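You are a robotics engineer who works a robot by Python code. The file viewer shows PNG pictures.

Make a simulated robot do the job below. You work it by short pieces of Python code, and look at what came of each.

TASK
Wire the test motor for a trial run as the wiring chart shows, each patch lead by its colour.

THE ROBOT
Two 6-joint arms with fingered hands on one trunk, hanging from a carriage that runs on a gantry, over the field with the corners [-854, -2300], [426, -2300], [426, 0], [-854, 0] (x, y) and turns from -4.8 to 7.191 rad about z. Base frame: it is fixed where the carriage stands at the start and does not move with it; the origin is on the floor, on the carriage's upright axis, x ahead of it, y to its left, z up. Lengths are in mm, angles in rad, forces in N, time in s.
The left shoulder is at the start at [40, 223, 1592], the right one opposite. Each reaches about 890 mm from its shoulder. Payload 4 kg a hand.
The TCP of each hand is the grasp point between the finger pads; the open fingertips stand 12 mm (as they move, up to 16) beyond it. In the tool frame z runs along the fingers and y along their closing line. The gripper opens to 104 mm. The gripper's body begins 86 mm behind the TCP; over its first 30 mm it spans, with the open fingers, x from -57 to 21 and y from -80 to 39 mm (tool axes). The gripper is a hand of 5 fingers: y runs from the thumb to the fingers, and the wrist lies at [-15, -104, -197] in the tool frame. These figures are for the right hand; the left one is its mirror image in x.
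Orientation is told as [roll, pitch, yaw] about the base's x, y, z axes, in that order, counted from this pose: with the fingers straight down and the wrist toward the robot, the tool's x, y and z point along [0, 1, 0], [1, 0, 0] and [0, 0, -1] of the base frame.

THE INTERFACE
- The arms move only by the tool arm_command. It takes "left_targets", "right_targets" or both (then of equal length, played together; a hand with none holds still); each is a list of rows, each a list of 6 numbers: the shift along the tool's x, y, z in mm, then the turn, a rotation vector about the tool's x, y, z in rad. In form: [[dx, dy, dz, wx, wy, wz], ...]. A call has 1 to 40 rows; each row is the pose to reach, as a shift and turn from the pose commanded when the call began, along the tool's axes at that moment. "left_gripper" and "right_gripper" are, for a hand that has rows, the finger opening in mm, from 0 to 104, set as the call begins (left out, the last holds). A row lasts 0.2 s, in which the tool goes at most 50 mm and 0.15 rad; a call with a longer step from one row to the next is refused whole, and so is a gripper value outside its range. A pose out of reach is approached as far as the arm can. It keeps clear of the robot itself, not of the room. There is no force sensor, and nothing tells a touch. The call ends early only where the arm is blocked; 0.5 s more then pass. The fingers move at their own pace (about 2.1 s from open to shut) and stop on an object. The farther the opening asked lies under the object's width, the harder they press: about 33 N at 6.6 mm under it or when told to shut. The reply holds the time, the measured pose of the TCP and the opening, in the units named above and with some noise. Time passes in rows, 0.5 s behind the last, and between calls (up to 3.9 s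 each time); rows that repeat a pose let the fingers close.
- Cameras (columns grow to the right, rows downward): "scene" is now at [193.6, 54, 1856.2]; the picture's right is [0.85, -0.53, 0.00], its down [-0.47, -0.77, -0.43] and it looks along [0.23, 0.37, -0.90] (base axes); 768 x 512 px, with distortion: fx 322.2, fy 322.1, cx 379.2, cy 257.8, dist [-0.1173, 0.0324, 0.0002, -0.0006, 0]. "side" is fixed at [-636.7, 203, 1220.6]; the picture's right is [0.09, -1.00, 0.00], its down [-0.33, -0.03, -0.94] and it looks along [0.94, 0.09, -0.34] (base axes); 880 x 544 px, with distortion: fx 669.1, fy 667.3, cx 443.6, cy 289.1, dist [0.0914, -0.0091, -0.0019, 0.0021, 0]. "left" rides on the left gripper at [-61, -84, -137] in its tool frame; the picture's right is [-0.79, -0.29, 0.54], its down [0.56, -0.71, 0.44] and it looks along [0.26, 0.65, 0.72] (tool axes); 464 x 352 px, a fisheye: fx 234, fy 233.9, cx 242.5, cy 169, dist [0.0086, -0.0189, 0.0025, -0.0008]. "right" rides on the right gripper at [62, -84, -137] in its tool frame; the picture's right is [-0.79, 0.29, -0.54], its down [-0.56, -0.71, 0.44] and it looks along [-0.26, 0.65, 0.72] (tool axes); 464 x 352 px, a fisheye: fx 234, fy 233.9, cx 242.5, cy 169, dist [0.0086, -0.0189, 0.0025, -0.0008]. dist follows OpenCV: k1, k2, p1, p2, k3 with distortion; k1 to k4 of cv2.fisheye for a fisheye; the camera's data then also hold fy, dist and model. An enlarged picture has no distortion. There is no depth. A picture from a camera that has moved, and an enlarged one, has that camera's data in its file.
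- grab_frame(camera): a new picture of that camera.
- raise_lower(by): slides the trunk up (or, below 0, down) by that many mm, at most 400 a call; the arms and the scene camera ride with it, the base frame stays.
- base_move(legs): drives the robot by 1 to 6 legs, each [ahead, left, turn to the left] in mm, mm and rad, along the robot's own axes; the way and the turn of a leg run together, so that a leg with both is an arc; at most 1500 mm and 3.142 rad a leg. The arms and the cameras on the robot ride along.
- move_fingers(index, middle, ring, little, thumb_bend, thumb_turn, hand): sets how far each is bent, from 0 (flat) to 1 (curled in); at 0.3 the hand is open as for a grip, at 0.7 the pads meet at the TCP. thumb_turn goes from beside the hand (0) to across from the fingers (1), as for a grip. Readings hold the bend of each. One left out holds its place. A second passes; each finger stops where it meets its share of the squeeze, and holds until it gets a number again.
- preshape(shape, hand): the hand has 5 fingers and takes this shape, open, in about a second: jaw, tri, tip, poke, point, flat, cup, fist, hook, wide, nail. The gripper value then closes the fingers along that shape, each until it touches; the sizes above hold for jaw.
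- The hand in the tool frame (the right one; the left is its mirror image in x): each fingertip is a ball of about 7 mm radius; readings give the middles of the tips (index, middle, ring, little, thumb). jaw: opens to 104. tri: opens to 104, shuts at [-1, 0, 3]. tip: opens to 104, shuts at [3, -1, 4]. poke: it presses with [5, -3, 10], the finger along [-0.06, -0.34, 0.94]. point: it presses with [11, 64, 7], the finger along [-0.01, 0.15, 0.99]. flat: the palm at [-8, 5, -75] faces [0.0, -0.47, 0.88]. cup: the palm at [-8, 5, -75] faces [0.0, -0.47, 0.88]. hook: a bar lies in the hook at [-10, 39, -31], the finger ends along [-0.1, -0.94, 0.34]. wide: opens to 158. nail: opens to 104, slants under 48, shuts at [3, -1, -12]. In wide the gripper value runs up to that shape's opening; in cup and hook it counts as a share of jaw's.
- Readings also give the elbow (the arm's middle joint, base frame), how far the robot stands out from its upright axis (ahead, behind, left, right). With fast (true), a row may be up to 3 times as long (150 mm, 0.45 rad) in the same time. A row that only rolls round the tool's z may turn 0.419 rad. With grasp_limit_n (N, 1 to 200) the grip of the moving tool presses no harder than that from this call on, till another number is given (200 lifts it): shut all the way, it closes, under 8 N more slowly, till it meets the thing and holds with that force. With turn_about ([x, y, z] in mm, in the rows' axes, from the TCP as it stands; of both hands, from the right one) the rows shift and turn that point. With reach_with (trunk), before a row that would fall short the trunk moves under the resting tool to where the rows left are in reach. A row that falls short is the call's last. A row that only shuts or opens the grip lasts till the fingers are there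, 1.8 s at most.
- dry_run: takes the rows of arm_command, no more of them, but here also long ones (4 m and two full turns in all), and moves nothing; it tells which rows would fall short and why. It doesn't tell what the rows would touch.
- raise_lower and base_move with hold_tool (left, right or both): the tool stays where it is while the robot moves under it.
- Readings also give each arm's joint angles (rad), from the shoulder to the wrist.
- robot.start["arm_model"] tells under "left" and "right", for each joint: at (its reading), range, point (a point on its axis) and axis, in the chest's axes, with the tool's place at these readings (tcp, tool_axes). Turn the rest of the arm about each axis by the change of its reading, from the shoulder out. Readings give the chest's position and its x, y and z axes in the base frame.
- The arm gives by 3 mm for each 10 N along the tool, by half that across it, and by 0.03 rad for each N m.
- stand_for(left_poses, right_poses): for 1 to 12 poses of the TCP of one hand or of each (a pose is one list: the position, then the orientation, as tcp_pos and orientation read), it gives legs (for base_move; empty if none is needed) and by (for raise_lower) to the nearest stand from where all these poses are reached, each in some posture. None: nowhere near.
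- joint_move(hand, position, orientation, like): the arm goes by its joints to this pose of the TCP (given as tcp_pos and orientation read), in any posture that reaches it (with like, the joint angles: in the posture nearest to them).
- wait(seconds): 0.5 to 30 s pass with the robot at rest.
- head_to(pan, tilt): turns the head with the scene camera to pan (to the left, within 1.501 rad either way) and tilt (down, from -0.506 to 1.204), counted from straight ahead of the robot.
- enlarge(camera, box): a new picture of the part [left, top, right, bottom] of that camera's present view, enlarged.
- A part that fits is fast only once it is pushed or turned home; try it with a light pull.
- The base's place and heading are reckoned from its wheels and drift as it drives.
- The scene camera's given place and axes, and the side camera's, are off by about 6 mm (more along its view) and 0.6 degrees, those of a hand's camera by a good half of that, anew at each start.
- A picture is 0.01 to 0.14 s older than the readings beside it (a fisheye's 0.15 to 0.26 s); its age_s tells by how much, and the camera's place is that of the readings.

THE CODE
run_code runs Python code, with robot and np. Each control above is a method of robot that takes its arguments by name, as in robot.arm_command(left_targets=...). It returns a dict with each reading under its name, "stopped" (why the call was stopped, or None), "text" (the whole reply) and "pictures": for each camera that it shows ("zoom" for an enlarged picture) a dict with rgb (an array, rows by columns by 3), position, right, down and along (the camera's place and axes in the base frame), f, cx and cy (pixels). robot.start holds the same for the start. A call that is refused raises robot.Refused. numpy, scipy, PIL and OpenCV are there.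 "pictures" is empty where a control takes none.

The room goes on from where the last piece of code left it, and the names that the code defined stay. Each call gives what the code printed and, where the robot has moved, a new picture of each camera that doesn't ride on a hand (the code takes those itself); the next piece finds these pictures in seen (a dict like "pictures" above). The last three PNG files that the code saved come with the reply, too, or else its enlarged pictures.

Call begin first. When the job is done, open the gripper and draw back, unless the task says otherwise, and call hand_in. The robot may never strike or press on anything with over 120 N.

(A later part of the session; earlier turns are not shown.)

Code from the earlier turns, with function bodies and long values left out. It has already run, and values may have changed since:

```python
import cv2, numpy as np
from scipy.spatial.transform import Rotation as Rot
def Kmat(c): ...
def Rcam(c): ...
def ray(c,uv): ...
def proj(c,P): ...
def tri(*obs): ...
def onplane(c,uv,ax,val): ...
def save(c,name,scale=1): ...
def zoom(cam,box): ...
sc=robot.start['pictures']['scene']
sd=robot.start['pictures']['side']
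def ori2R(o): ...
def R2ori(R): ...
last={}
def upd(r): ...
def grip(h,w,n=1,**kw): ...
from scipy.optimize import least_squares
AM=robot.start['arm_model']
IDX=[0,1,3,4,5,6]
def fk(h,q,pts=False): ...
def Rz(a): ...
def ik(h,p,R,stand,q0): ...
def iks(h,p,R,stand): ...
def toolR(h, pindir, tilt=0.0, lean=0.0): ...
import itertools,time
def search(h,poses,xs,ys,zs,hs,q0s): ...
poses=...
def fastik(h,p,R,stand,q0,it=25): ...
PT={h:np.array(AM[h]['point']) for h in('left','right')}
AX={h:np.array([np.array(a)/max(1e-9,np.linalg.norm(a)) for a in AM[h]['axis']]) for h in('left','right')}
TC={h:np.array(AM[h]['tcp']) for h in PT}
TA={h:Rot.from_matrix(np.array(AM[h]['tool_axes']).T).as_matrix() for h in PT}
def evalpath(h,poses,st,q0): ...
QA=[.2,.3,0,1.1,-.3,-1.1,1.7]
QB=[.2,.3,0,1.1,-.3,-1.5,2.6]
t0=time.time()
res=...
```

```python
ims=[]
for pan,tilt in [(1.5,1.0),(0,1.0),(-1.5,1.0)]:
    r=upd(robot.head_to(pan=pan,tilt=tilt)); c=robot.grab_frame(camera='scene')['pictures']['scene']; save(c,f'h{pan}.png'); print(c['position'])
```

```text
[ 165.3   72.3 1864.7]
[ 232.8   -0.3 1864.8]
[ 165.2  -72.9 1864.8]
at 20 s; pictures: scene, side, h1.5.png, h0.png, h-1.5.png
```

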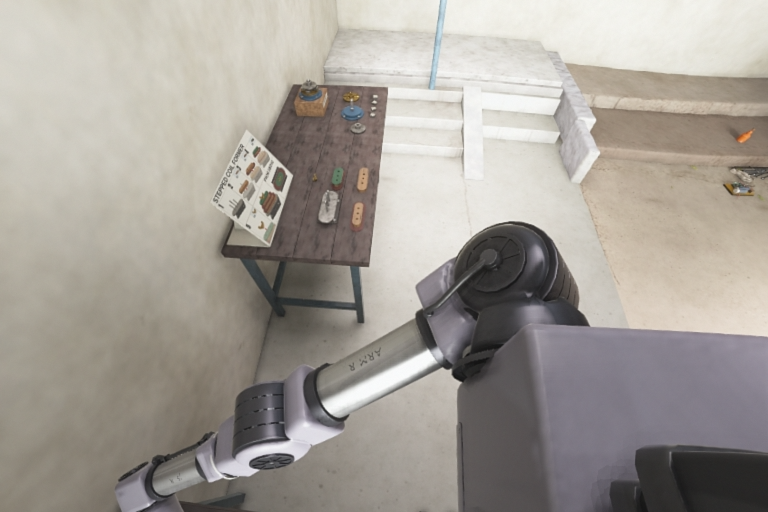

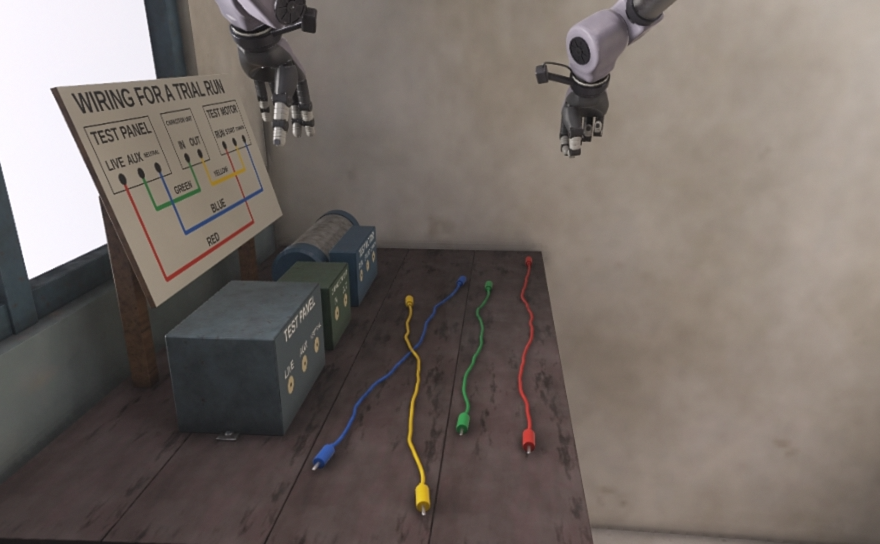

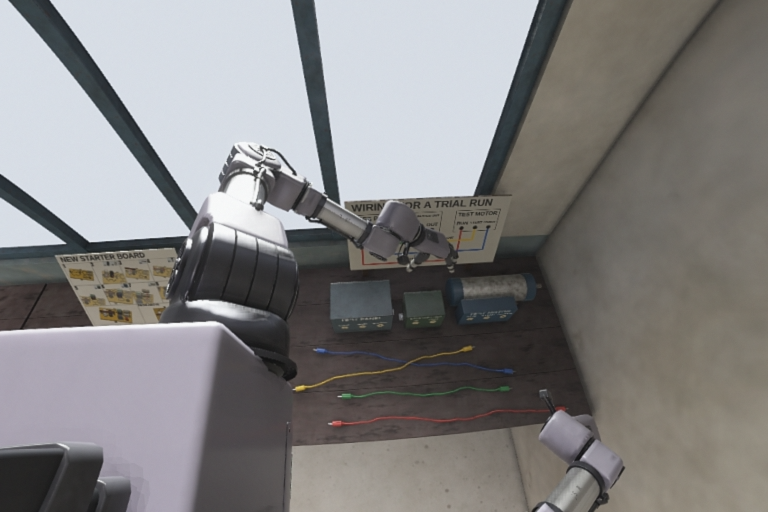

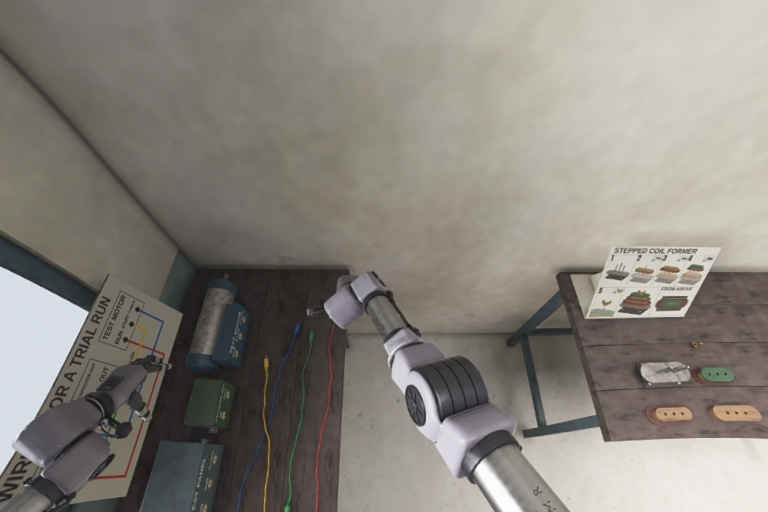

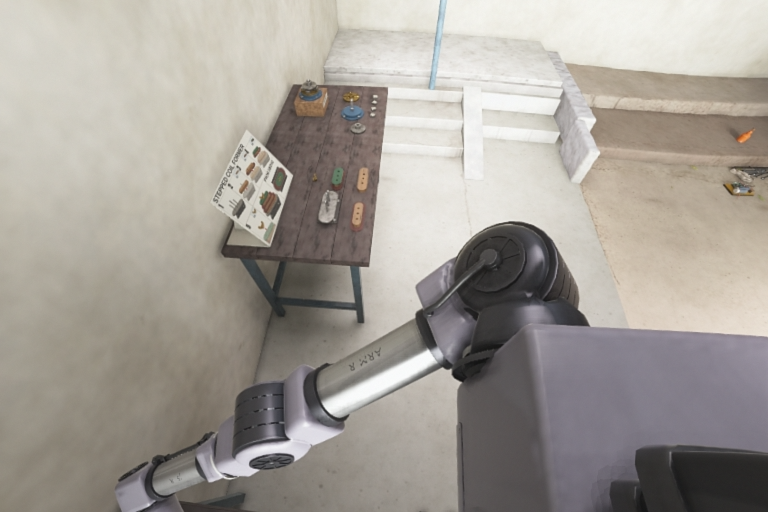

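```python
def stand():
    c=last['chest position'];a=np.array(last['chest axes'][0]);return np.array([c[0],c[1],c[2],last['robot x, y, heading'][2]])
def pose(h): return np.array(last[h+'_tcp_pos'],float),ori2R(last[h+'_orientation'])
def q2pose(h,q):
    st=stand();p,R=fk(h,np.array(q,float));return Rz(st[3])@p+st[:3],Rz(st[3])@R
def jmove(h,p,R,like):
    return upd(robot.joint_move(hand=h,position=[float(a) for a in p],orientation=[float(a) for a in R2ori(R)],like=[float(a) for a in like]))
def show(h='right'):
    print(h,last[h+'_tcp_pos'],last[h+'_orientation'],'w',last[h+'_grip_width'],'q',last[h+'_joint angles'],'st',stand(),'t',last['t'])
upd(robot.head_to(pan=0,tilt=1.1))
upd(robot.base_move(legs=[[-150,-550,0]]));show('left');show()
qL=[-0.55,0.15,0,0.75,0,-0.2,0]
p,R=q2pose('left',qL);print(p,R2ori(R),fk('left',qL,True)[2])
r=jmove('left',p,R,qL);show('left');print(r['text'])
```

```text
left [196.3, -41.6, 1104.2] [-0.001, -0.001, 0.0] w 103.6 q [-0.712, 1.117, 0.0, 1.854, 0.483, -0.422, 0.661] st [-150.9   -556.6   1592.2     -0.002] t 25.6
right [465.9, -473.2, 1029.5] [0.003, 0.0, 0.002] w 13.1 q [0.866, -0.382, 0.0, 0.223, 2.423, 0.581, -2.424] st [-150.9   -556.6   1592.2     -0.002] t 25.6
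[-259.377 -167.209  767.633] [0.16  0.645 0.016] [[  40.     152.3      0.   ]
 [  40.     223.       0.   ]
 [ -13.321  238.491  -86.998]
 [-112.03   274.436 -305.863]
 [-121.533  288.365 -407.892]
 [ -73.992  373.159 -604.312]
 [ -73.703  380.171 -658.842]]
left [-259.4, -166.8, 767.5] [0.158, 0.645, 0.018] w 103.6 q [-0.55, 0.152, 0.0, 0.757, 0.016, -0.209, -0.014] st [-151.    -557.    1592.2     -0.002] t 28.8
t: 28.8
left_tcp_pos: [-259.4, -166.8, 767.5]
left_orientation: [0.158, 0.645, 0.018]
left_grip_width: 103.6
left_shape: jaw
left_bend: [0.3, 0.3, 0.3, 0.3, 0.3, 0.98]
left_fingertips: [[-11.1, 57.5, 3.8], [10.2, 59.2, 4.4], [31.3, 58.8, -0.4], [54.6, 55.1, -17.9], [-0.2, -59.4, 1.9]]
left_joint angles: [-0.55, 0.152, 0.0, 0.757, 0.016, -0.209, -0.014]
left_elbow: [-264.1, -281.1, 1286.8]
right_tcp_pos: [465.8, -473.6, 1029.4]
right_orientation: [0.003, 0.0, 0.002]
right_grip_width: 13.1
right_shape: nail
right_bend: [0.73, 0.93, 0.95, 0.96, 0.5, 1.0]
right_fingertips: [[6.5, 12.9, -12.6], [-10.1, -4.0, -47.2], [-26.5, -7.2, -55.8], [-42.3, -10.6, -62.2], [-0.5, -15.3, -13.5]]
right_joint angles: [0.866, -0.382, 0.0, 0.223, 2.424, 0.581, -2.424]
right_elbow: [154.7, -652.5, 1407.9]
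trunk travel left (down, up): [-765.0, 35.0]
robot x, y, heading: [-154.7, -553.6, -0.002]
stands out: [673.0, 175.0, 450.0, 295.0]
chest position: [-151.0, -557.0, 1592.2]
chest axes: [[1.0, -0.0001, 0.0], [0.0001, 1.0, 0.0], [0.0, 0.0, 1.0]]
head pan, tilt: [0.0, 1.1]
at 29 s; pictures: scene, side
```

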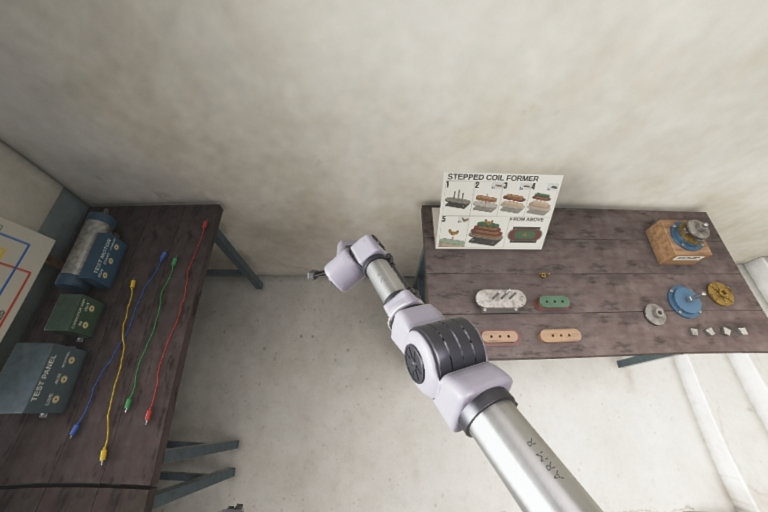

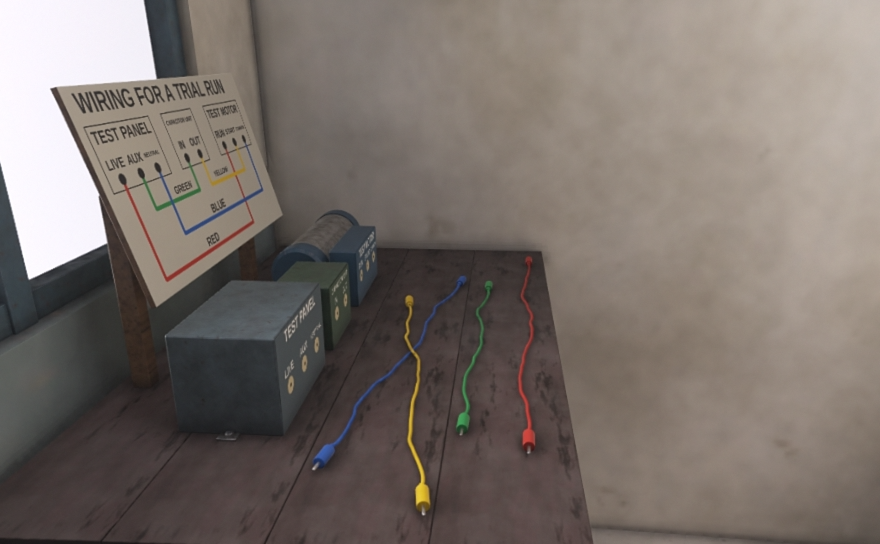

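```python
def stand():
    c=last['chest position'];a=np.array(last['chest axes'][0]);return np.array([c[0],c[1],c[2],np.arctan2(a[1],a[0])])
qL=[-0.85,-0.05,0,0.7,0,-0.2,0]
p,R=q2pose('left',qL);print(p,R2ori(R),fk('left',qL,True)[2])
r=jmove('left',p,R,qL);show('left');print(last['stands out'])
def opposes(pk,az,sock,tilt):
    P=[([sock,448,836],toolR('right',np.pi/2,tilt)),([sock,380,836],toolR('right',np.pi/2,tilt))]
    for s in (0,.33,.66,1):
        P.append((np.array([sock,380,880])*(1-s)+s*np.array([pk[0],pk[1],880]),toolR('right',np.pi/2*(1-s)+az*s,tilt)))
    P.append(([pk[0],pk[1],796],toolR('right',az,tilt)));return P
t0=time.time()
for nm,pk,az,so in [('YR',[490,371],.2,570),('BR',[609,281],0.0,630),('GR',[589,230],0.1,321),('RR',[769,146],0.1,510)]:
  for tilt in (0.15,):
    res=search('right',opposes(pk,az,so,tilt),np.arange(-300,301,75),[0,-60],[1300,1350,1400,1450],[1.0,1.2,1.4,1.57],[QA])
    print(nm,tilt)
    for a in res[:4]: print('  ',a[0],a[1],a[2][0],a[2][-1])
print(time.time()-t0)
```

```text
[-535.345 -326.917  845.682] [-0.061  0.995 -0.014] [[  40.     152.3      0.   ]
 [  40.     223.       0.   ]
 [ -37.433  217.91   -68.043]
 [-198.21   205.819 -249.543]
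 [-242.856  201.094 -342.702]
 [-276.416  255.516 -552.328]
 [-295.212  253.113 -603.94 ]]
left [-534.8, -326.3, 846.0] [-0.061, 0.993, -0.016] w 103.6 q [-0.853, -0.051, 0.0, 0.707, 0.003, -0.199, -0.005] st [-150.9 -557.  1592.2   -0. ] t 30.1
[674.0, 428.0, 296.0, 295.0]
YR 0.15
   0.04 (np.int64(-75), 0, 1400, 1.57) [ 0.238  0.505  0.     0.932 -0.168 -1.009  1.618] [ 0.571  0.351  0.     0.423 -0.099 -1.56   2.742]
   0.02 (np.int64(0), 0, 1350, 1.2) [ 0.527  0.024  0.     0.899 -0.59  -1.107  1.426] [ 0.844 -0.078  0.     0.216 -0.455 -1.603  2.806]
   0.02 (np.int64(0), 0, 1400, 1.4) [ 0.352  0.216  0.     0.962 -0.451 -1.079  1.571] [ 0.644  0.092  0.     0.418 -0.303 -1.612  2.818]
BR 0.15
   0.06 (np.int64(75), 0, 1450, 1.4) [ 0.402  0.175  0.     0.714 -0.562 -0.914  1.707] [ 0.558  0.209  0.     0.345 -0.14  -1.497  2.908]
   0.03 (np.int64(0), 0, 1400, 1.4) [ 0.458  0.302  0.     0.754 -0.387 -0.951  1.538] [ 0.64   0.33   0.     0.316 -0.114 -1.53   2.781]
   0.01 (np.int64(-75), 0, 1350, 1.57) [ 0.286  0.63   0.     0.92  -0.023 -1.029  1.502] [ 0.44   0.623  0.     0.558  0.171 -1.663  2.694]
   0.01 (np.int64(75), 0, 1400, 1.2) [ 0.547  0.003  0.     0.69  -0.678 -0.962  1.569] [ 0.663  0.054  0.     0.392 -0.318 -1.616  2.853]
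GR 0.15
   0.13 (np.int64(-150), 0, 1350, 1.57) [ 0.078  0.237  0.     1.496 -0.412 -1.444  1.644] [ 0.361  0.712  0.     0.513  0.214 -1.524  2.543]
   0.13 (np.int64(0), -60, 1450, 1.57) [ 0.3   -0.095  0.     0.895 -0.809 -1.199  1.953] [ 0.471  0.403  0.     0.334  0.007 -1.412  2.79 ]
   0.12 (np.int64(0), 0, 1450, 1.4) [ 0.209 -0.229  0.     0.98  -0.956 -1.145  1.873] [ 0.376  0.311  0.     0.582 -0.1   -1.516  2.756]
   0.11 (np.int64(-75), 0, 1400, 1.4) [ 0.206 -0.11   0.     1.198 -0.771 -1.242  1.659] [ 0.485  0.434  0.     0.487 -0.064 -1.512  2.629]
RR 0.15
   0.18 (np.int64(75), 0, 1400, 1.2) [ 0.374 -0.198  0.     0.933 -0.86  -1.101  1.618] [ 0.576  0.364  0.     0.378 -0.217 -1.406  2.533]
   0.17 (np.int64(0), 0, 1350, 1.4) [ 0.269  0.124  0.     1.279 -0.504 -1.311  1.505] [ 0.453  0.658  0.     0.448  0.07  -1.446  2.436]
   0.17 (np.int64(0), 0, 1350, 1.57) [ 0.084  0.329  0.     1.454 -0.322 -1.407  1.647] [ 0.019  0.841  0.     0.756  0.479 -1.509  2.579]
   0.16 (np.int64(75), -60, 1400, 1.57) [ 0.276  0.113  0.     1.1   -0.562 -1.267  1.74 ] [ 0.162  0.649  0.     0.711  0.275 -1.537  2.673]
20.034815311431885
at 30 s; pictures: scene, side
```

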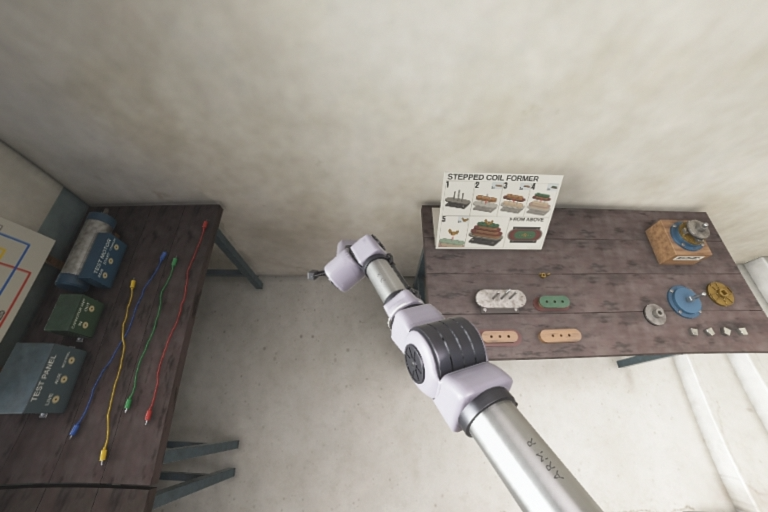

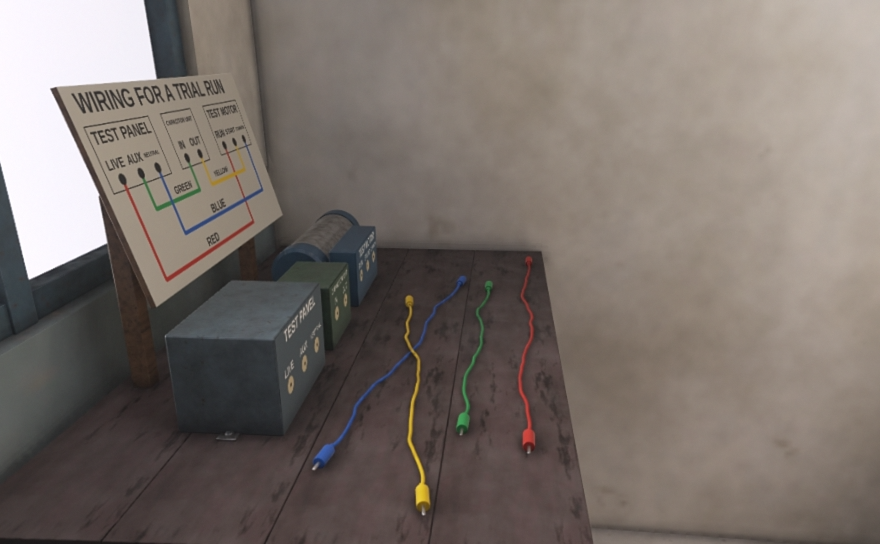

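```python
upd(robot.base_move(legs=[[0,0,np.pi/2]]));show()
upd(robot.preshape(shape='tri',hand='right'))
st=stand()
p=np.array([st[0]+520,st[1]+350,1130]);R=toolR('right',np.pi/2,0.15)
q,e,m=fastik('right',p,R,st,QA);print(q,e,m)
r=jmove('right',p,R,q);show();print(last['stands out'])
c=robot.grab_frame(camera='left')['pictures']['left'];save(c,'l.png',2)
c=robot.grab_frame(camera='right')['pictures']['right'];save(c,'r.png',2)
```

```text
right [-224.8, 61.9, 1031.4] [0.0, 0.0, 1.558] w 13.1 q [0.866, -0.382, 0.0, 0.225, 2.423, 0.583, -2.424] st [-151.    -557.    1592.2      1.557] t 34.2
[-0.248  0.538  0.     1.904 -0.14  -1.578  1.759] 0.0004524083205737367 0.42945097541899946
right [369.2, -207.1, 1130.3] [0.153, 0.001, -0.002] w 97.5 q [-0.25, 0.543, 0.0, 1.904, -0.134, -1.578, 1.766] st [-151.1   -556.6   1592.4      1.556] t 40.1
[411.0, 428.0, 296.0, 592.0]
at 41 s; pictures: scene, side, l.png, r.png
```

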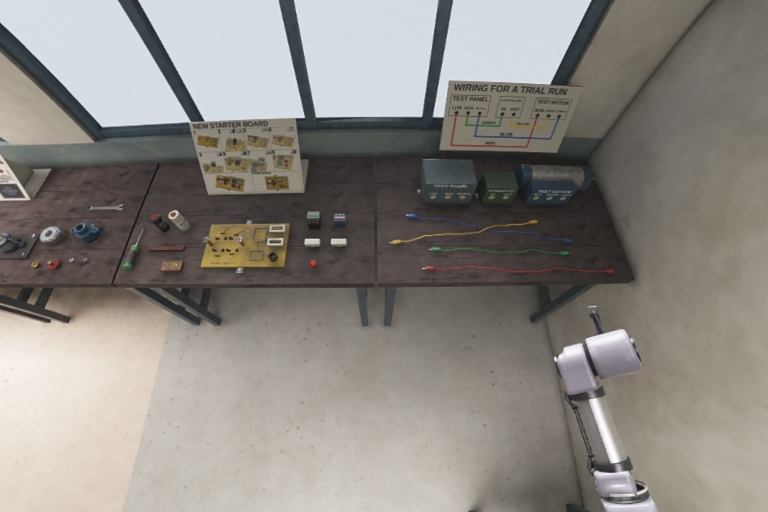

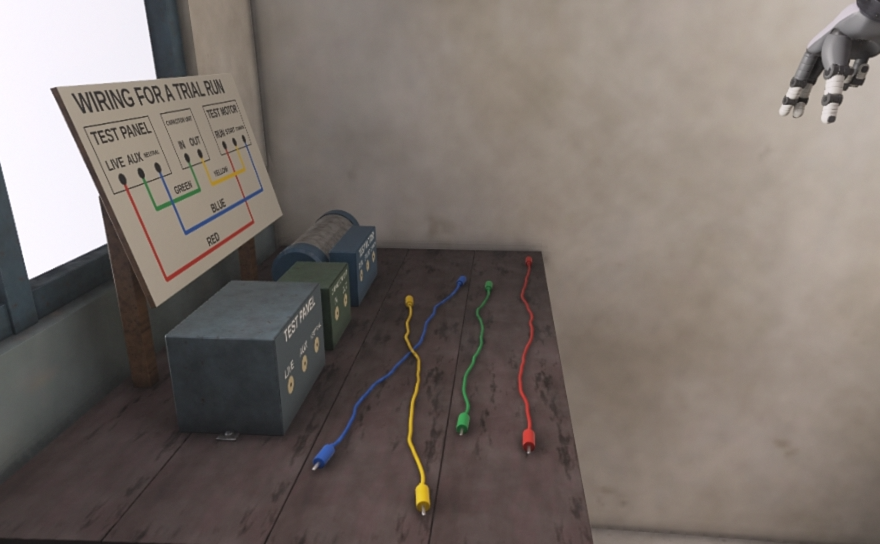

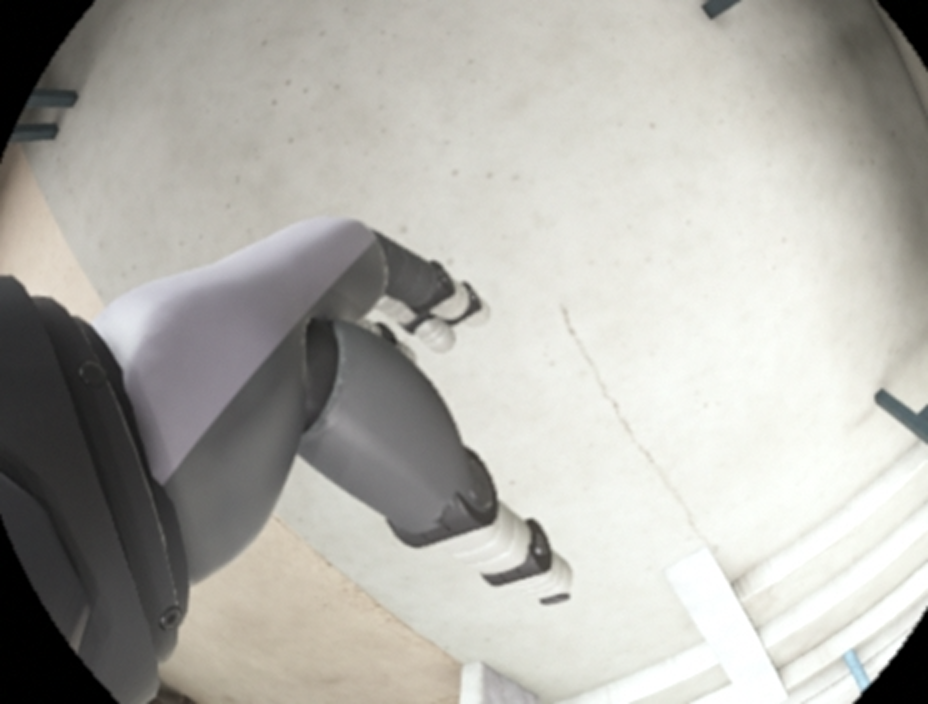

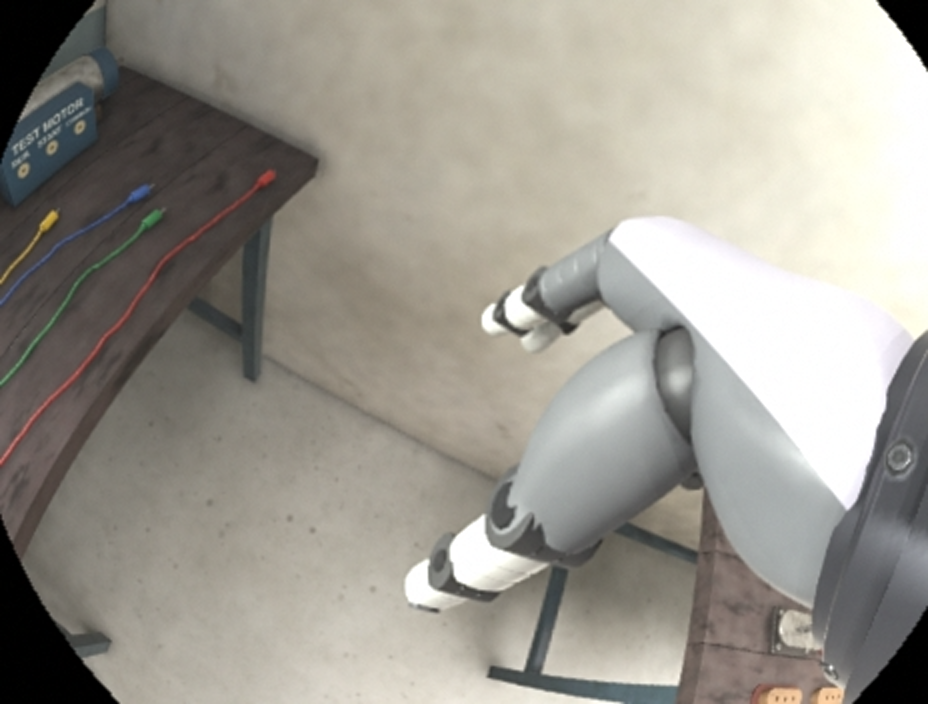

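```python
z=zoom('scene',[410,70,620,215]);save(z,'chart.png')
def goto(x,y,h=np.pi/2,**kw):
    st=stand();d=Rz(-st[3])@np.array([x-st[0],y-st[1],0]);dh=h-st[3]
    if abs(dh)>0.03:
        upd(robot.base_move(legs=[[0,0,float(dh)]],**kw));st=stand();d=Rz(-st[3])@np.array([x-st[0],y-st[1],0])
    return upd(robot.base_move(legs=[[float(d[0]),float(d[1]),0]],**kw))
r=goto(-75,-5);show()
r=upd(robot.raise_lower(by=-200));show()
upd(robot.head_to(pan=-1.0,tilt=0.85))
c=robot.grab_frame(camera='right')['pictures']['right'];save(c,'r.png',2)
```

```text
right [438.8, 350.3, 1128.9] [0.15, 0.001, 0.005] w 97.5 q [-0.25, 0.541, 0.0, 1.904, -0.134, -1.576, 1.763] st [ -79.6     -4.9   1591.8      1.565] t 46.4
right [439.1, 350.9, 930.3] [0.15, 0.003, 0.007] w 97.5 q [-0.25, 0.539, 0.0, 1.901, -0.138, -1.573, 1.763] st [ -78.8     -2.8   1393.9      1.565] t 49.5
at 51 s; pictures: scene, side, chart.png, r.png
```

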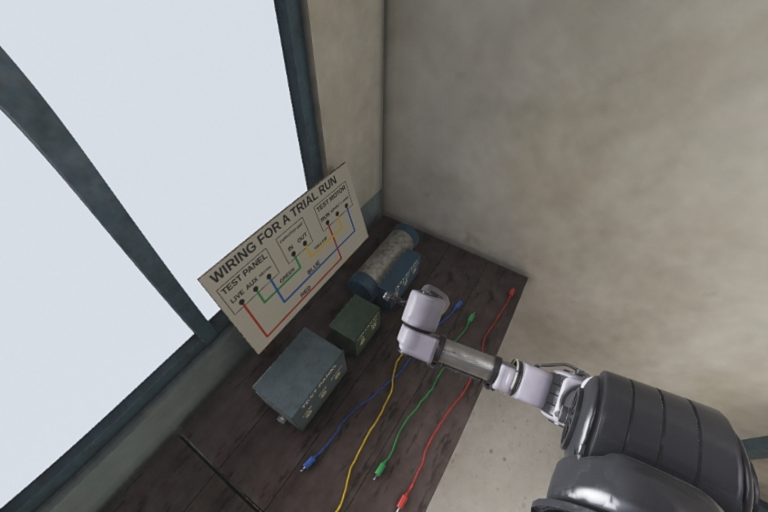

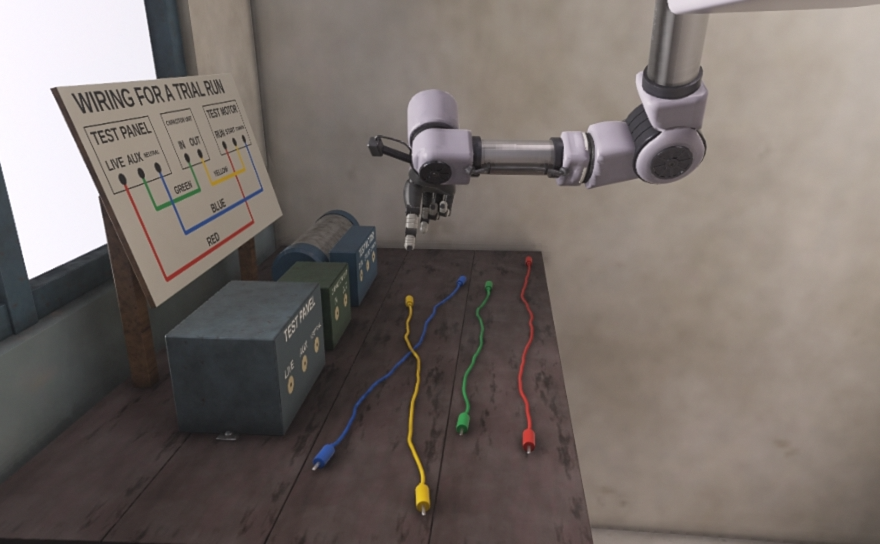

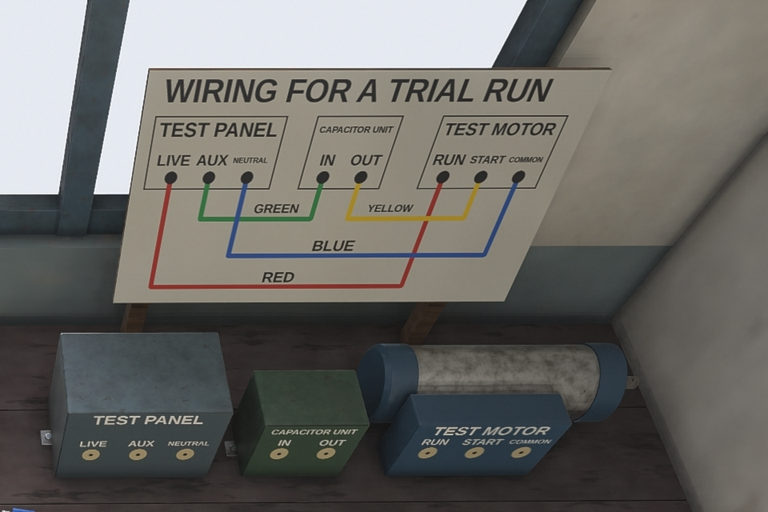

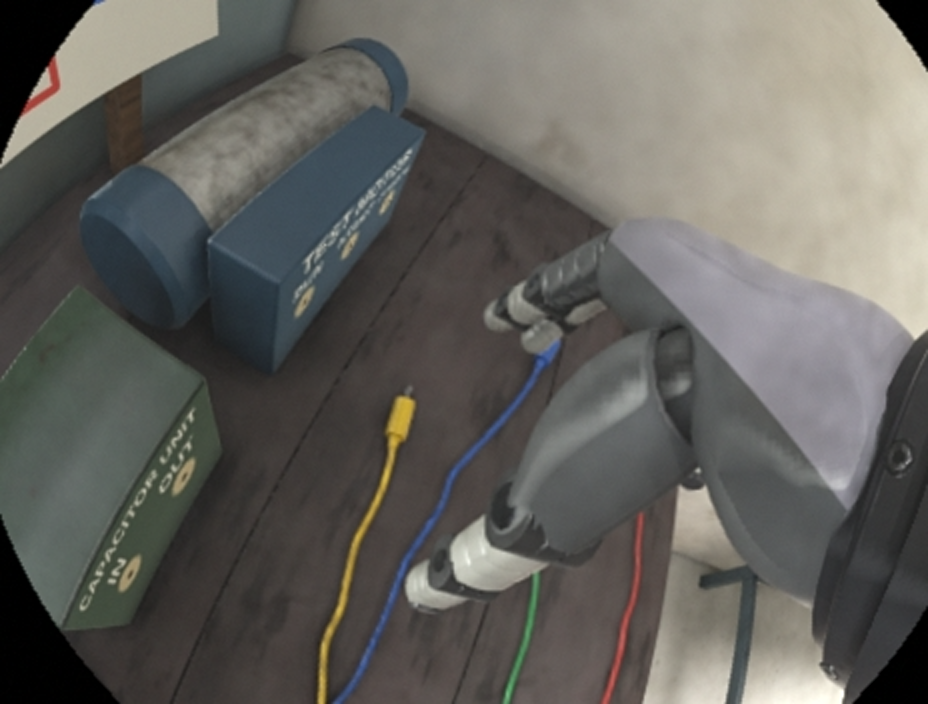

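```python
from scipy.spatial.transform import Slerp
def rowsto(p0,R0_,way,step=25,astep=0.1):
    rows=[];pa,Ra=p0,R0_
    for p,R in way:
        p=np.array(p,float);rv=Rot.from_matrix(Ra.T@R).as_rotvec()
        n=int(max(1,np.ceil(np.linalg.norm(p-pa)/step),np.ceil(np.linalg.norm(rv)/astep)))
        for i in range(1,n+1):
            pi=pa+(p-pa)*i/n;Ri=Ra@Rot.from_rotvec(rv*i/n).as_matrix()
            rows.append([float(a) for a in np.r_[R0_.T@(pi-p0),Rot.from_matrix(R0_.T@Ri).as_rotvec()]])
        pa,Ra=p,R
    return rows
def check(way,h='right',step=25):
    p0,R0_=pose(h);q=np.array(last[h+'_joint angles']);st=stand();mm=9;worst=None
    for r in rowsto(p0,R0_,way,step):
        q,e,m=fastik(h,p0+R0_@r[:3],R0_@Rot.from_rotvec(r[3:]).as_matrix(),st,q)
        if e>1: return -9,q
        if m<mm: mm=m;worst=q.copy()
    return mm,worst
def mv(way,h='right',step=25,astep=0.1,hold=0,force=False,**kw):
    m,w=check(way,h)
    if m<0.01 and not force: raise Exception(f'joint margin {m} {w}')
    p0,R0_=pose(h);rows=rowsto(p0,R0_,way,step,astep);rows+= [rows[-1]]*hold
    assert len(rows)<=40,len(rows)
    r=upd(robot.arm_command(**{h+'_targets':rows},**kw))
    p1,R1=pose(h);e=p1-np.array(way[-1][0]);ea=np.linalg.norm(Rot.from_matrix(R1.T@way[-1][1]).as_rotvec())
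    if np.linalg.norm(e)>3 or ea>.03: print('off by',e,ea,r['text'][:300])
    return r
def rel(d,rv=(0,0,0),n=None,h='right',step=10,hold=0,**kw):
    # world shift d and world rotation rv relative to the commanded pose
    _,R=pose(h);d=R.T@np.array(d,float);rv=R.T@np.array(rv,float)
    n=n or int(max(1,np.ceil(np.linalg.norm(d)/step),np.ceil(np.linalg.norm(rv)/.08)))
    rows=[[float(a) for a in np.r_[d,rv]*i/n] for i in range(1,n+1)];rows+=[rows[-1]]*hold
    return upd(robot.arm_command(**{h+'_targets':rows},**kw))
r0=robot.start['pictures']['right'];_R=ori2R(robot.start['right_orientation'])
def frame(cam): return robot.grab_frame(camera=cam)['pictures'][cam]
def zoomat(cam,P,half=38,c=None):
    c=c or frame(cam);u=proj(c,P);H,W=c['rgb'].shape[:2];hy=half*H/W
    if (np.array(P)-c['position'])@c['along']<=0 or not(15<u[0]<W-15 and 15<u[1]<H-15): return None
    x=np.clip(u[0],half,W-half);y=np.clip(u[1],hy,H-hy)
    return zoom(cam,[x-half,y-hy,x+half,y+hy])
SOCK={'LIVE':82,'AUX':142,'NEU':202,'IN':321.5,'OUT':381.5,'RUN':510,'START':570,'COM':630}
SOCK={k:np.array([v,462,833.]) for k,v in SOCK.items()}
grip('right',30)
mv([([450,330,900],toolR('right',np.pi/2,0.3))]);show()
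c=frame('right');ims=[]
for k in ('OUT','RUN','START','COM'):
    z=zoomat('right',SOCK[k],c=c)
    if z is not None:
        im=z['rgb'].copy();u=proj(z,SOCK[k]);cv2.drawMarker(im,(int(u[0]),int(u[1])),(255,0,0));ims.append(cv2.resize(im,(464,352)));print(k,z['rgb'].shape,z['f'],z['position'])
save(np.hstack(ims),'a.png');save(c,'r.png',2)
print(robot.grab_frame(camera='right').keys())
```

```text
off by [ 0.2 -4.4  0.8] 0.0024498978039910234 t: 56.6
left_tcp_pos: [-310.4, -387.2, 646.2]
left_orientation: [-0.062, 0.994, 1.55]
left_grip_width: 103.6
left_shape: jaw
left_bend: [0.3, 0.3, 0.3, 0.3, 0.3, 0.98]
left_fingertips: [[-11.1, 57.5, 3.8], [10.2, 59.2, 4.4], [31.3, 58.8, -0.4], [54.6, 55.1, -17.9], [-0.2, -59.4, 1.9]]
left_joint ang
right [450.2, 325.6, 900.8] [0.301, 0.002, -0.001] w 32.4 q [-0.433, 0.592, 0.0, 1.885, -0.173, -1.312, 2.002] st [ -78.8     -3.1   1393.8      1.565] t 56.6
OUT (464, 464, 3) 599.5 [ 366.4  344.9 1049.9]
RUN (464, 464, 3) 1090.3 [ 366.4  344.9 1049.9]
START (464, 464, 3) 1166.9 [ 366.4  344.9 1049.9]
COM (464, 464, 3) 1207.6 [ 366.4  344.9 1049.9]
dict_keys(['stopped', 'text', 'taken', 'pictures'])
at 57 s; pictures: scene, side, a.png, r.png
```

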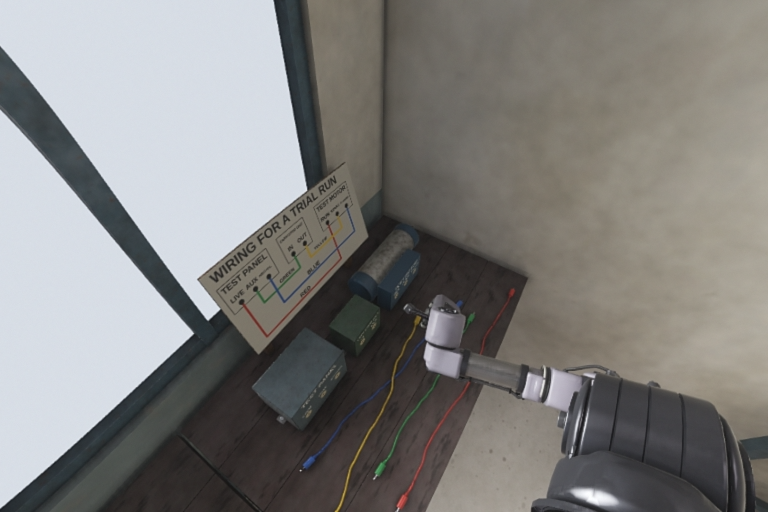

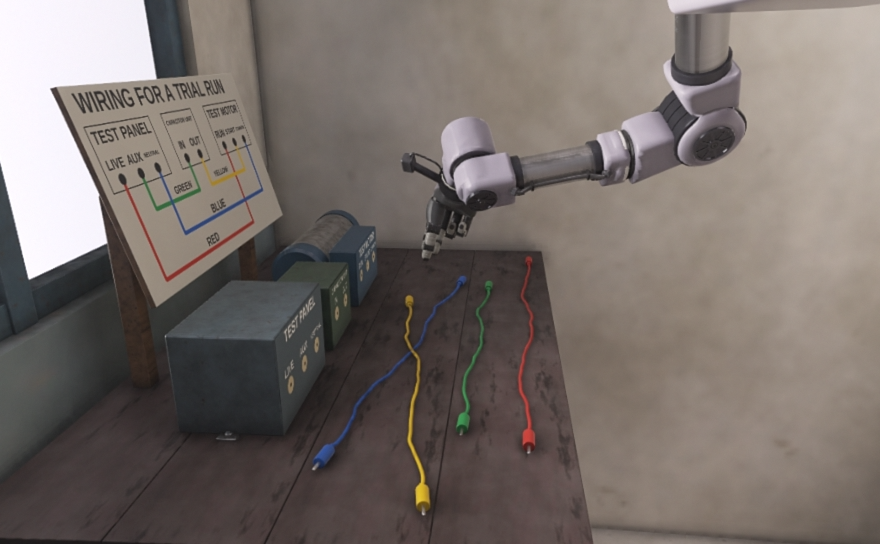

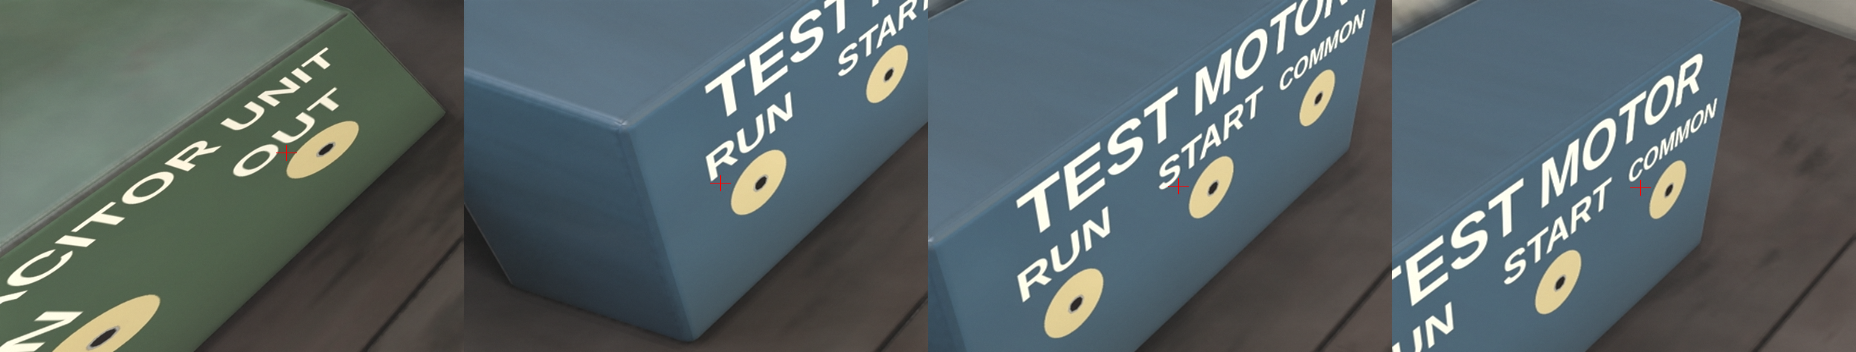

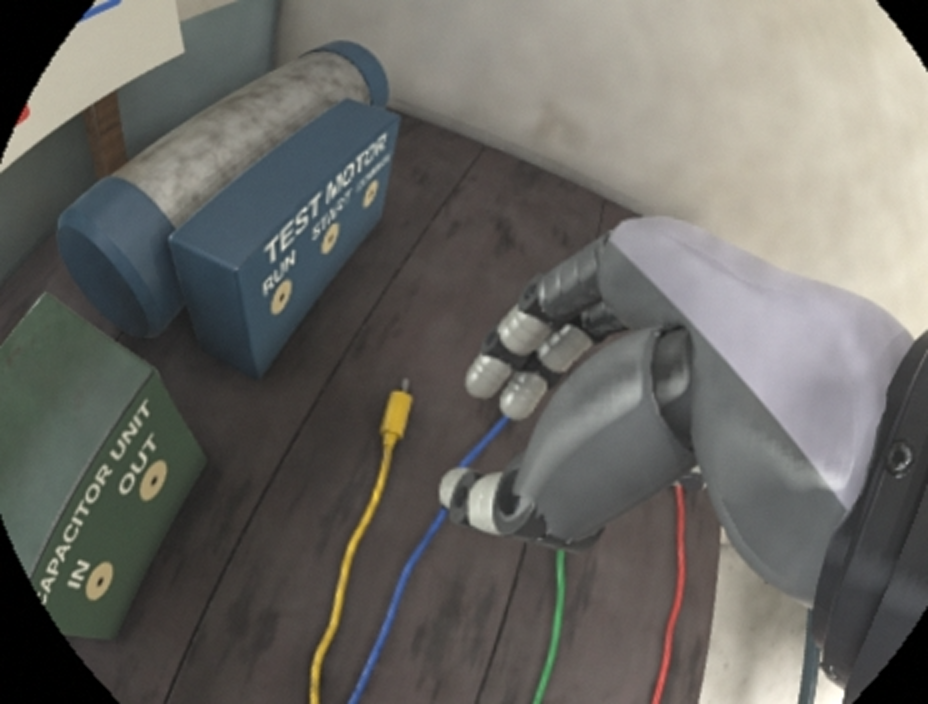

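```python
from scipy import ndimage as ndi
def rectify(z,P,e1,e2,half=30,res=0.2):
    n=int(2*half/res);g=(np.arange(n)-(n-1)/2)*res;A,B=np.meshgrid(g,g)
    X=np.array(P)+A[...,None]*np.array(e1)+B[...,None]*np.array(e2)
    u=proj(z,X.reshape(-1,3)).reshape(n,n,2).astype(np.float32)
    return cv2.remap(z['rgb'],u[...,0],u[...,1],cv2.INTER_LINEAR),X
def findsock(z,P,half=40,res=0.25):
    im,X=rectify(z,P,[1,0,0],[0,0,-1],half,res);f=im.astype(float)
    m=((f[...,0]-f[...,2])>0.17*f[...,0])&(f[...,0]>95)&(f[...,0]>=f[...,1]*0.98)&(f[...,1]>0.7*f[...,0])
    m=ndi.binary_opening(m,iterations=2);m=ndi.binary_fill_holes(m);L,n=ndi.label(m);best=None
    for i in range(1,n+1):
        k=L==i;a=k.sum()*res*res
        if not 180<a<480: continue
        ct=max(cv2.findContours(k.astype(np.uint8),cv2.RETR_EXTERNAL,cv2.CHAIN_APPROX_NONE)[0],key=len)
        (cx,cy),(d1,d2),an=cv2.fitEllipse(ct)
        if abs(np.pi*d1*d2/4/k.sum()-1)>0.04 or d1/d2<0.75: continue
        if k[0].any() or k[-1].any() or k[:,0].any() or k[:,-1].any(): continue
        if (im[ndi.binary_dilation(k,iterations=3)].sum(1)==0).any(): continue
        Xc=X[k].mean(0);d=np.linalg.norm(Xc-P)
        if best is None or d<best[0]: best=(d,Xc,d1*res,d2*res)
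    if best is None or best[0]>29: return None
    return proj(z,best[1]),best[2],best[3]
def strip(z): return {k:v for k,v in z.items() if k!='rgb'}
def looksock(names,cam='right',half=38):
    c=frame(cam);out=[]
    for k in names:
        z=zoomat(cam,SOCK[k],half,c)
        if z is None: continue
        s=findsock(z,SOCK[k])
        if s is not None: out.append((k,strip(z),s[0],s[1],s[2]))
    return out
CAL=[]
plan=[([450,330,900],1.57,.3,0),([520,340,880],1.57,.45,0),([560,330,900],1.9,.3,0),([480,300,900],2.2,.3,0),([420,330,880],1.9,.5,0.0),([400,340,900],1.57,.4,.3),([470,360,880],1.3,.3,0),([520,340,890],1.0,.2,0),([560,300,900],1.3,.3,-.2),([520,280,950],1.57,.5,-.3),([500,380,870],1.57,.4,0)]
for p,az,t,l in plan:
    try: mv([(p,toolR('right',az,t,l))],hold=2)
    except Exception as e: print('skip',p,e);continue
    upd(robot.wait(seconds=0.5))
    o=looksock(['IN','OUT','RUN','START','COM']);CAL.append((pose('right'),o));print(p,[(a[0],round(a[3],1),round(a[4],1)) for a in o])
save(frame('right'),'r.png',2)
```

```text
[450, 330, 900] [('IN', 23.2, 24.5), ('OUT', 23.4, 23.9), ('RUN', 22.5, 22.8), ('START', 22.4, 22.7), ('COM', 22.0, 22.6)]
[520, 340, 880] [('OUT', 23.1, 23.9), ('RUN', 22.6, 22.7), ('START', 22.5, 22.7), ('COM', 22.2, 22.5)]
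[560, 330, 900] [('RUN', 22.5, 22.5), ('START', 22.5, 22.6), ('COM', 22.2, 22.5)]
[480, 300, 900] [('IN', 22.7, 23.2), ('OUT', 22.8, 23.0), ('RUN', 22.2, 22.3), ('START', 22.2, 22.4), ('COM', 21.9, 22.3)]
[420, 330, 880] [('IN', 22.7, 23.1), ('OUT', 22.9, 23.0), ('RUN', 22.2, 22.3), ('START', 22.1, 22.3), ('COM', 21.9, 22.2)]
[400, 340, 900] [('IN', 23.0, 23.7), ('OUT', 23.1, 23.5), ('RUN', 22.2, 22.5), ('START', 22.0, 22.6), ('COM', 21.7, 22.4)]
[470, 360, 880] [('RUN', 23.7, 24.1)]
[520, 340, 890] []
[560, 300, 900] [('RUN', 22.3, 22.5), ('START', 22.6, 22.8), ('COM', 22.3, 22.7)]
off by [-2.6  1.5 -1.7] 0.0017622594073221473 t: 75.4
left_tcp_pos: [-311.1, -386.4, 646.1]
left_orientation: [-0.062, 0.992, 1.552]
left_grip_width: 103.6
left_shape: jaw
left_bend: [0.3, 0.3, 0.3, 0.3, 0.3, 0.98]
left_fingertips: [[-11.1, 57.5, 3.8], [10.2, 59.2, 4.4], [31.3, 58.8, -0.4], [54.6, 55.1, -17.9], [-0.2, -59.4, 1.9]]
left_joint an
[520, 280, 950] [('OUT', 22.9, 23.5), ('RUN', 22.3, 22.4), ('START', 22.3, 22.5), ('COM', 22.1, 22.4)]
off by [ 0.6 -1.4  3.2] 0.006593416225320346 t: 77.6
left_tcp_pos: [-310.9, -387.0, 646.3]
left_orientation: [-0.06, 0.991, 1.549]
left_grip_width: 103.6
left_shape: jaw
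left_bend: [0.3, 0.3, 0.3, 0.3, 0.3, 0.98]
left_fingertips: [[-11.1, 57.5, 3.8], [10.2, 59.2, 4.4], [31.3, 58.8, -0.4], [54.6, 55.1, -17.9], [-0.2, -59.4, 1.9]]
left_joint ang
[500, 380, 870] [('OUT', 23.7, 25.1), ('RUN', 23.1, 23.3), ('START', 23.0, 23.2), ('COM', 22.4, 23.0)]
at 78 s; pictures: scene, side, r.png
```

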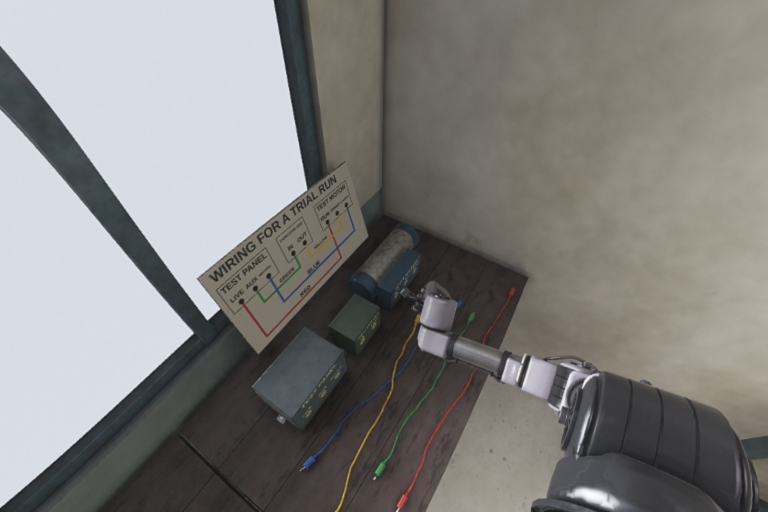

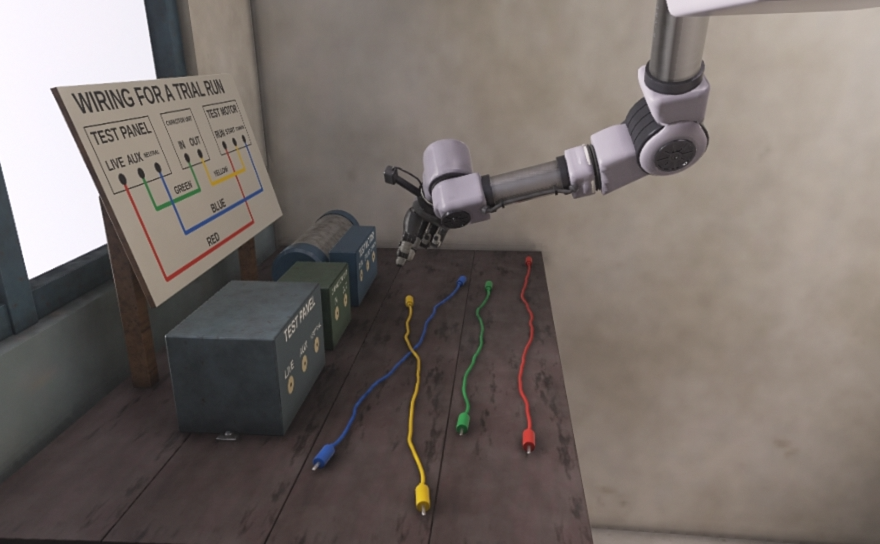

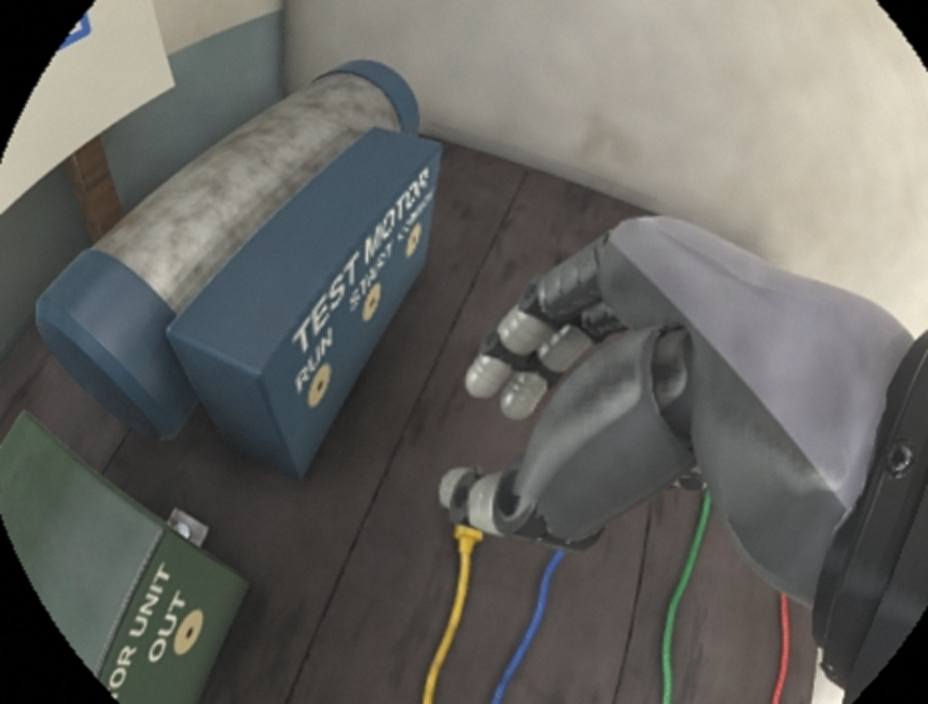

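```python
def corr(z,x):
    R=Rcam(z);R2=R@Rot.from_rotvec(x[3:6]).as_matrix();o=dict(z)
    o['position']=z['position']+R@x[:3];o['right'],o['down'],o['along']=R2.T;return o
names=['IN','OUT','RUN','START','COM']
def resid(x,calib=True):
    r=[]
    for _,obs in CAL:
        for k,z,u,*_ in obs:
            P=x[6+3*names.index(k):][:3];o,d=ray(corr(z,x),u);r+=list(np.cross(P-o,d))
    return np.r_[r,x[:3]/4*.5,x[3:6]/.008*.5]
x0=np.r_[np.zeros(6),np.concatenate([SOCK[k] for k in names])]
s=least_squares(resid,x0,x_scale=np.r_[1,1,1,.005,.005,.005,np.ones(15)]);XC=s.x[:6]
print(XC,'\n',s.x[6:].reshape(-1,3));rr=s.fun[:-6].reshape(-1,3);print(np.linalg.norm(rr,axis=1).round(1))
print(np.sqrt(np.diag(np.linalg.inv(s.jac.T@s.jac)))*.5)
for (p,R),obs in CAL:
    if obs: z=obs[0][1];print(R.T@(z['position']-p),R.T@z['along'],R.T@z['right'])
```

```text
[ 0.446 -2.102 -1.157 -0.001 -0.005  0.006] 
 [[328.344 456.755 836.824]
 [387.353 457.706 835.272]
 [516.037 457.604 835.701]
 [575.705 457.873 835.34 ]
 [635.437 458.089 835.22 ]]
[0.6 0.5 0.5 0.5 0.6 0.2 0.4 0.3 0.2 0.8 0.6 0.5 0.8 0.8 0.8 0.8 0.9 1.3 1.4 1.2 1.1 1.1 0.3 0.4 0.8 0.8 0.8 0.4 0.4 0.7 0.8 0.5 0.4 0.7 1.  0.9 0.2 0.1 0.1]
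[0.73  0.78  0.496 0.002 0.002 0.002 0.687 1.124 1.748 0.5   0.788 1.207 0.518 0.587 1.077 0.732 0.661 1.237 0.97  0.694 1.32 ]
[  62.273  -84.656 -137.029] [-0.258  0.647  0.717] [-0.788  0.288 -0.543]
[  61.464  -83.854 -137.164] [-0.256  0.647  0.718] [-0.789  0.289 -0.542]
[  61.875  -82.952 -137.474] [-0.259  0.646  0.718] [-0.789  0.288 -0.543]
[  62.648  -85.832 -135.962] [-0.258  0.647  0.717] [-0.788  0.288 -0.544]
[  61.477  -82.154 -137.723] [-0.259  0.645  0.719] [-0.789  0.288 -0.543]
[  61.283  -84.369 -135.951] [-0.257  0.646  0.719] [-0.788  0.291 -0.543]
[  61.272  -83.904 -136.517] [-0.259  0.648  0.716] [-0.788  0.287 -0.544]
[  61.04   -83.603 -135.757] [-0.257  0.646  0.719] [-0.79   0.288 -0.541]
[  61.297  -82.924 -137.963] [-0.259  0.647  0.717] [-0.789  0.287 -0.544]
[  61.54   -83.726 -136.543] [-0.258  0.647  0.718] [-0.788  0.289 -0.544]
at 78 s; pictures: none, as the robot has not moved
```

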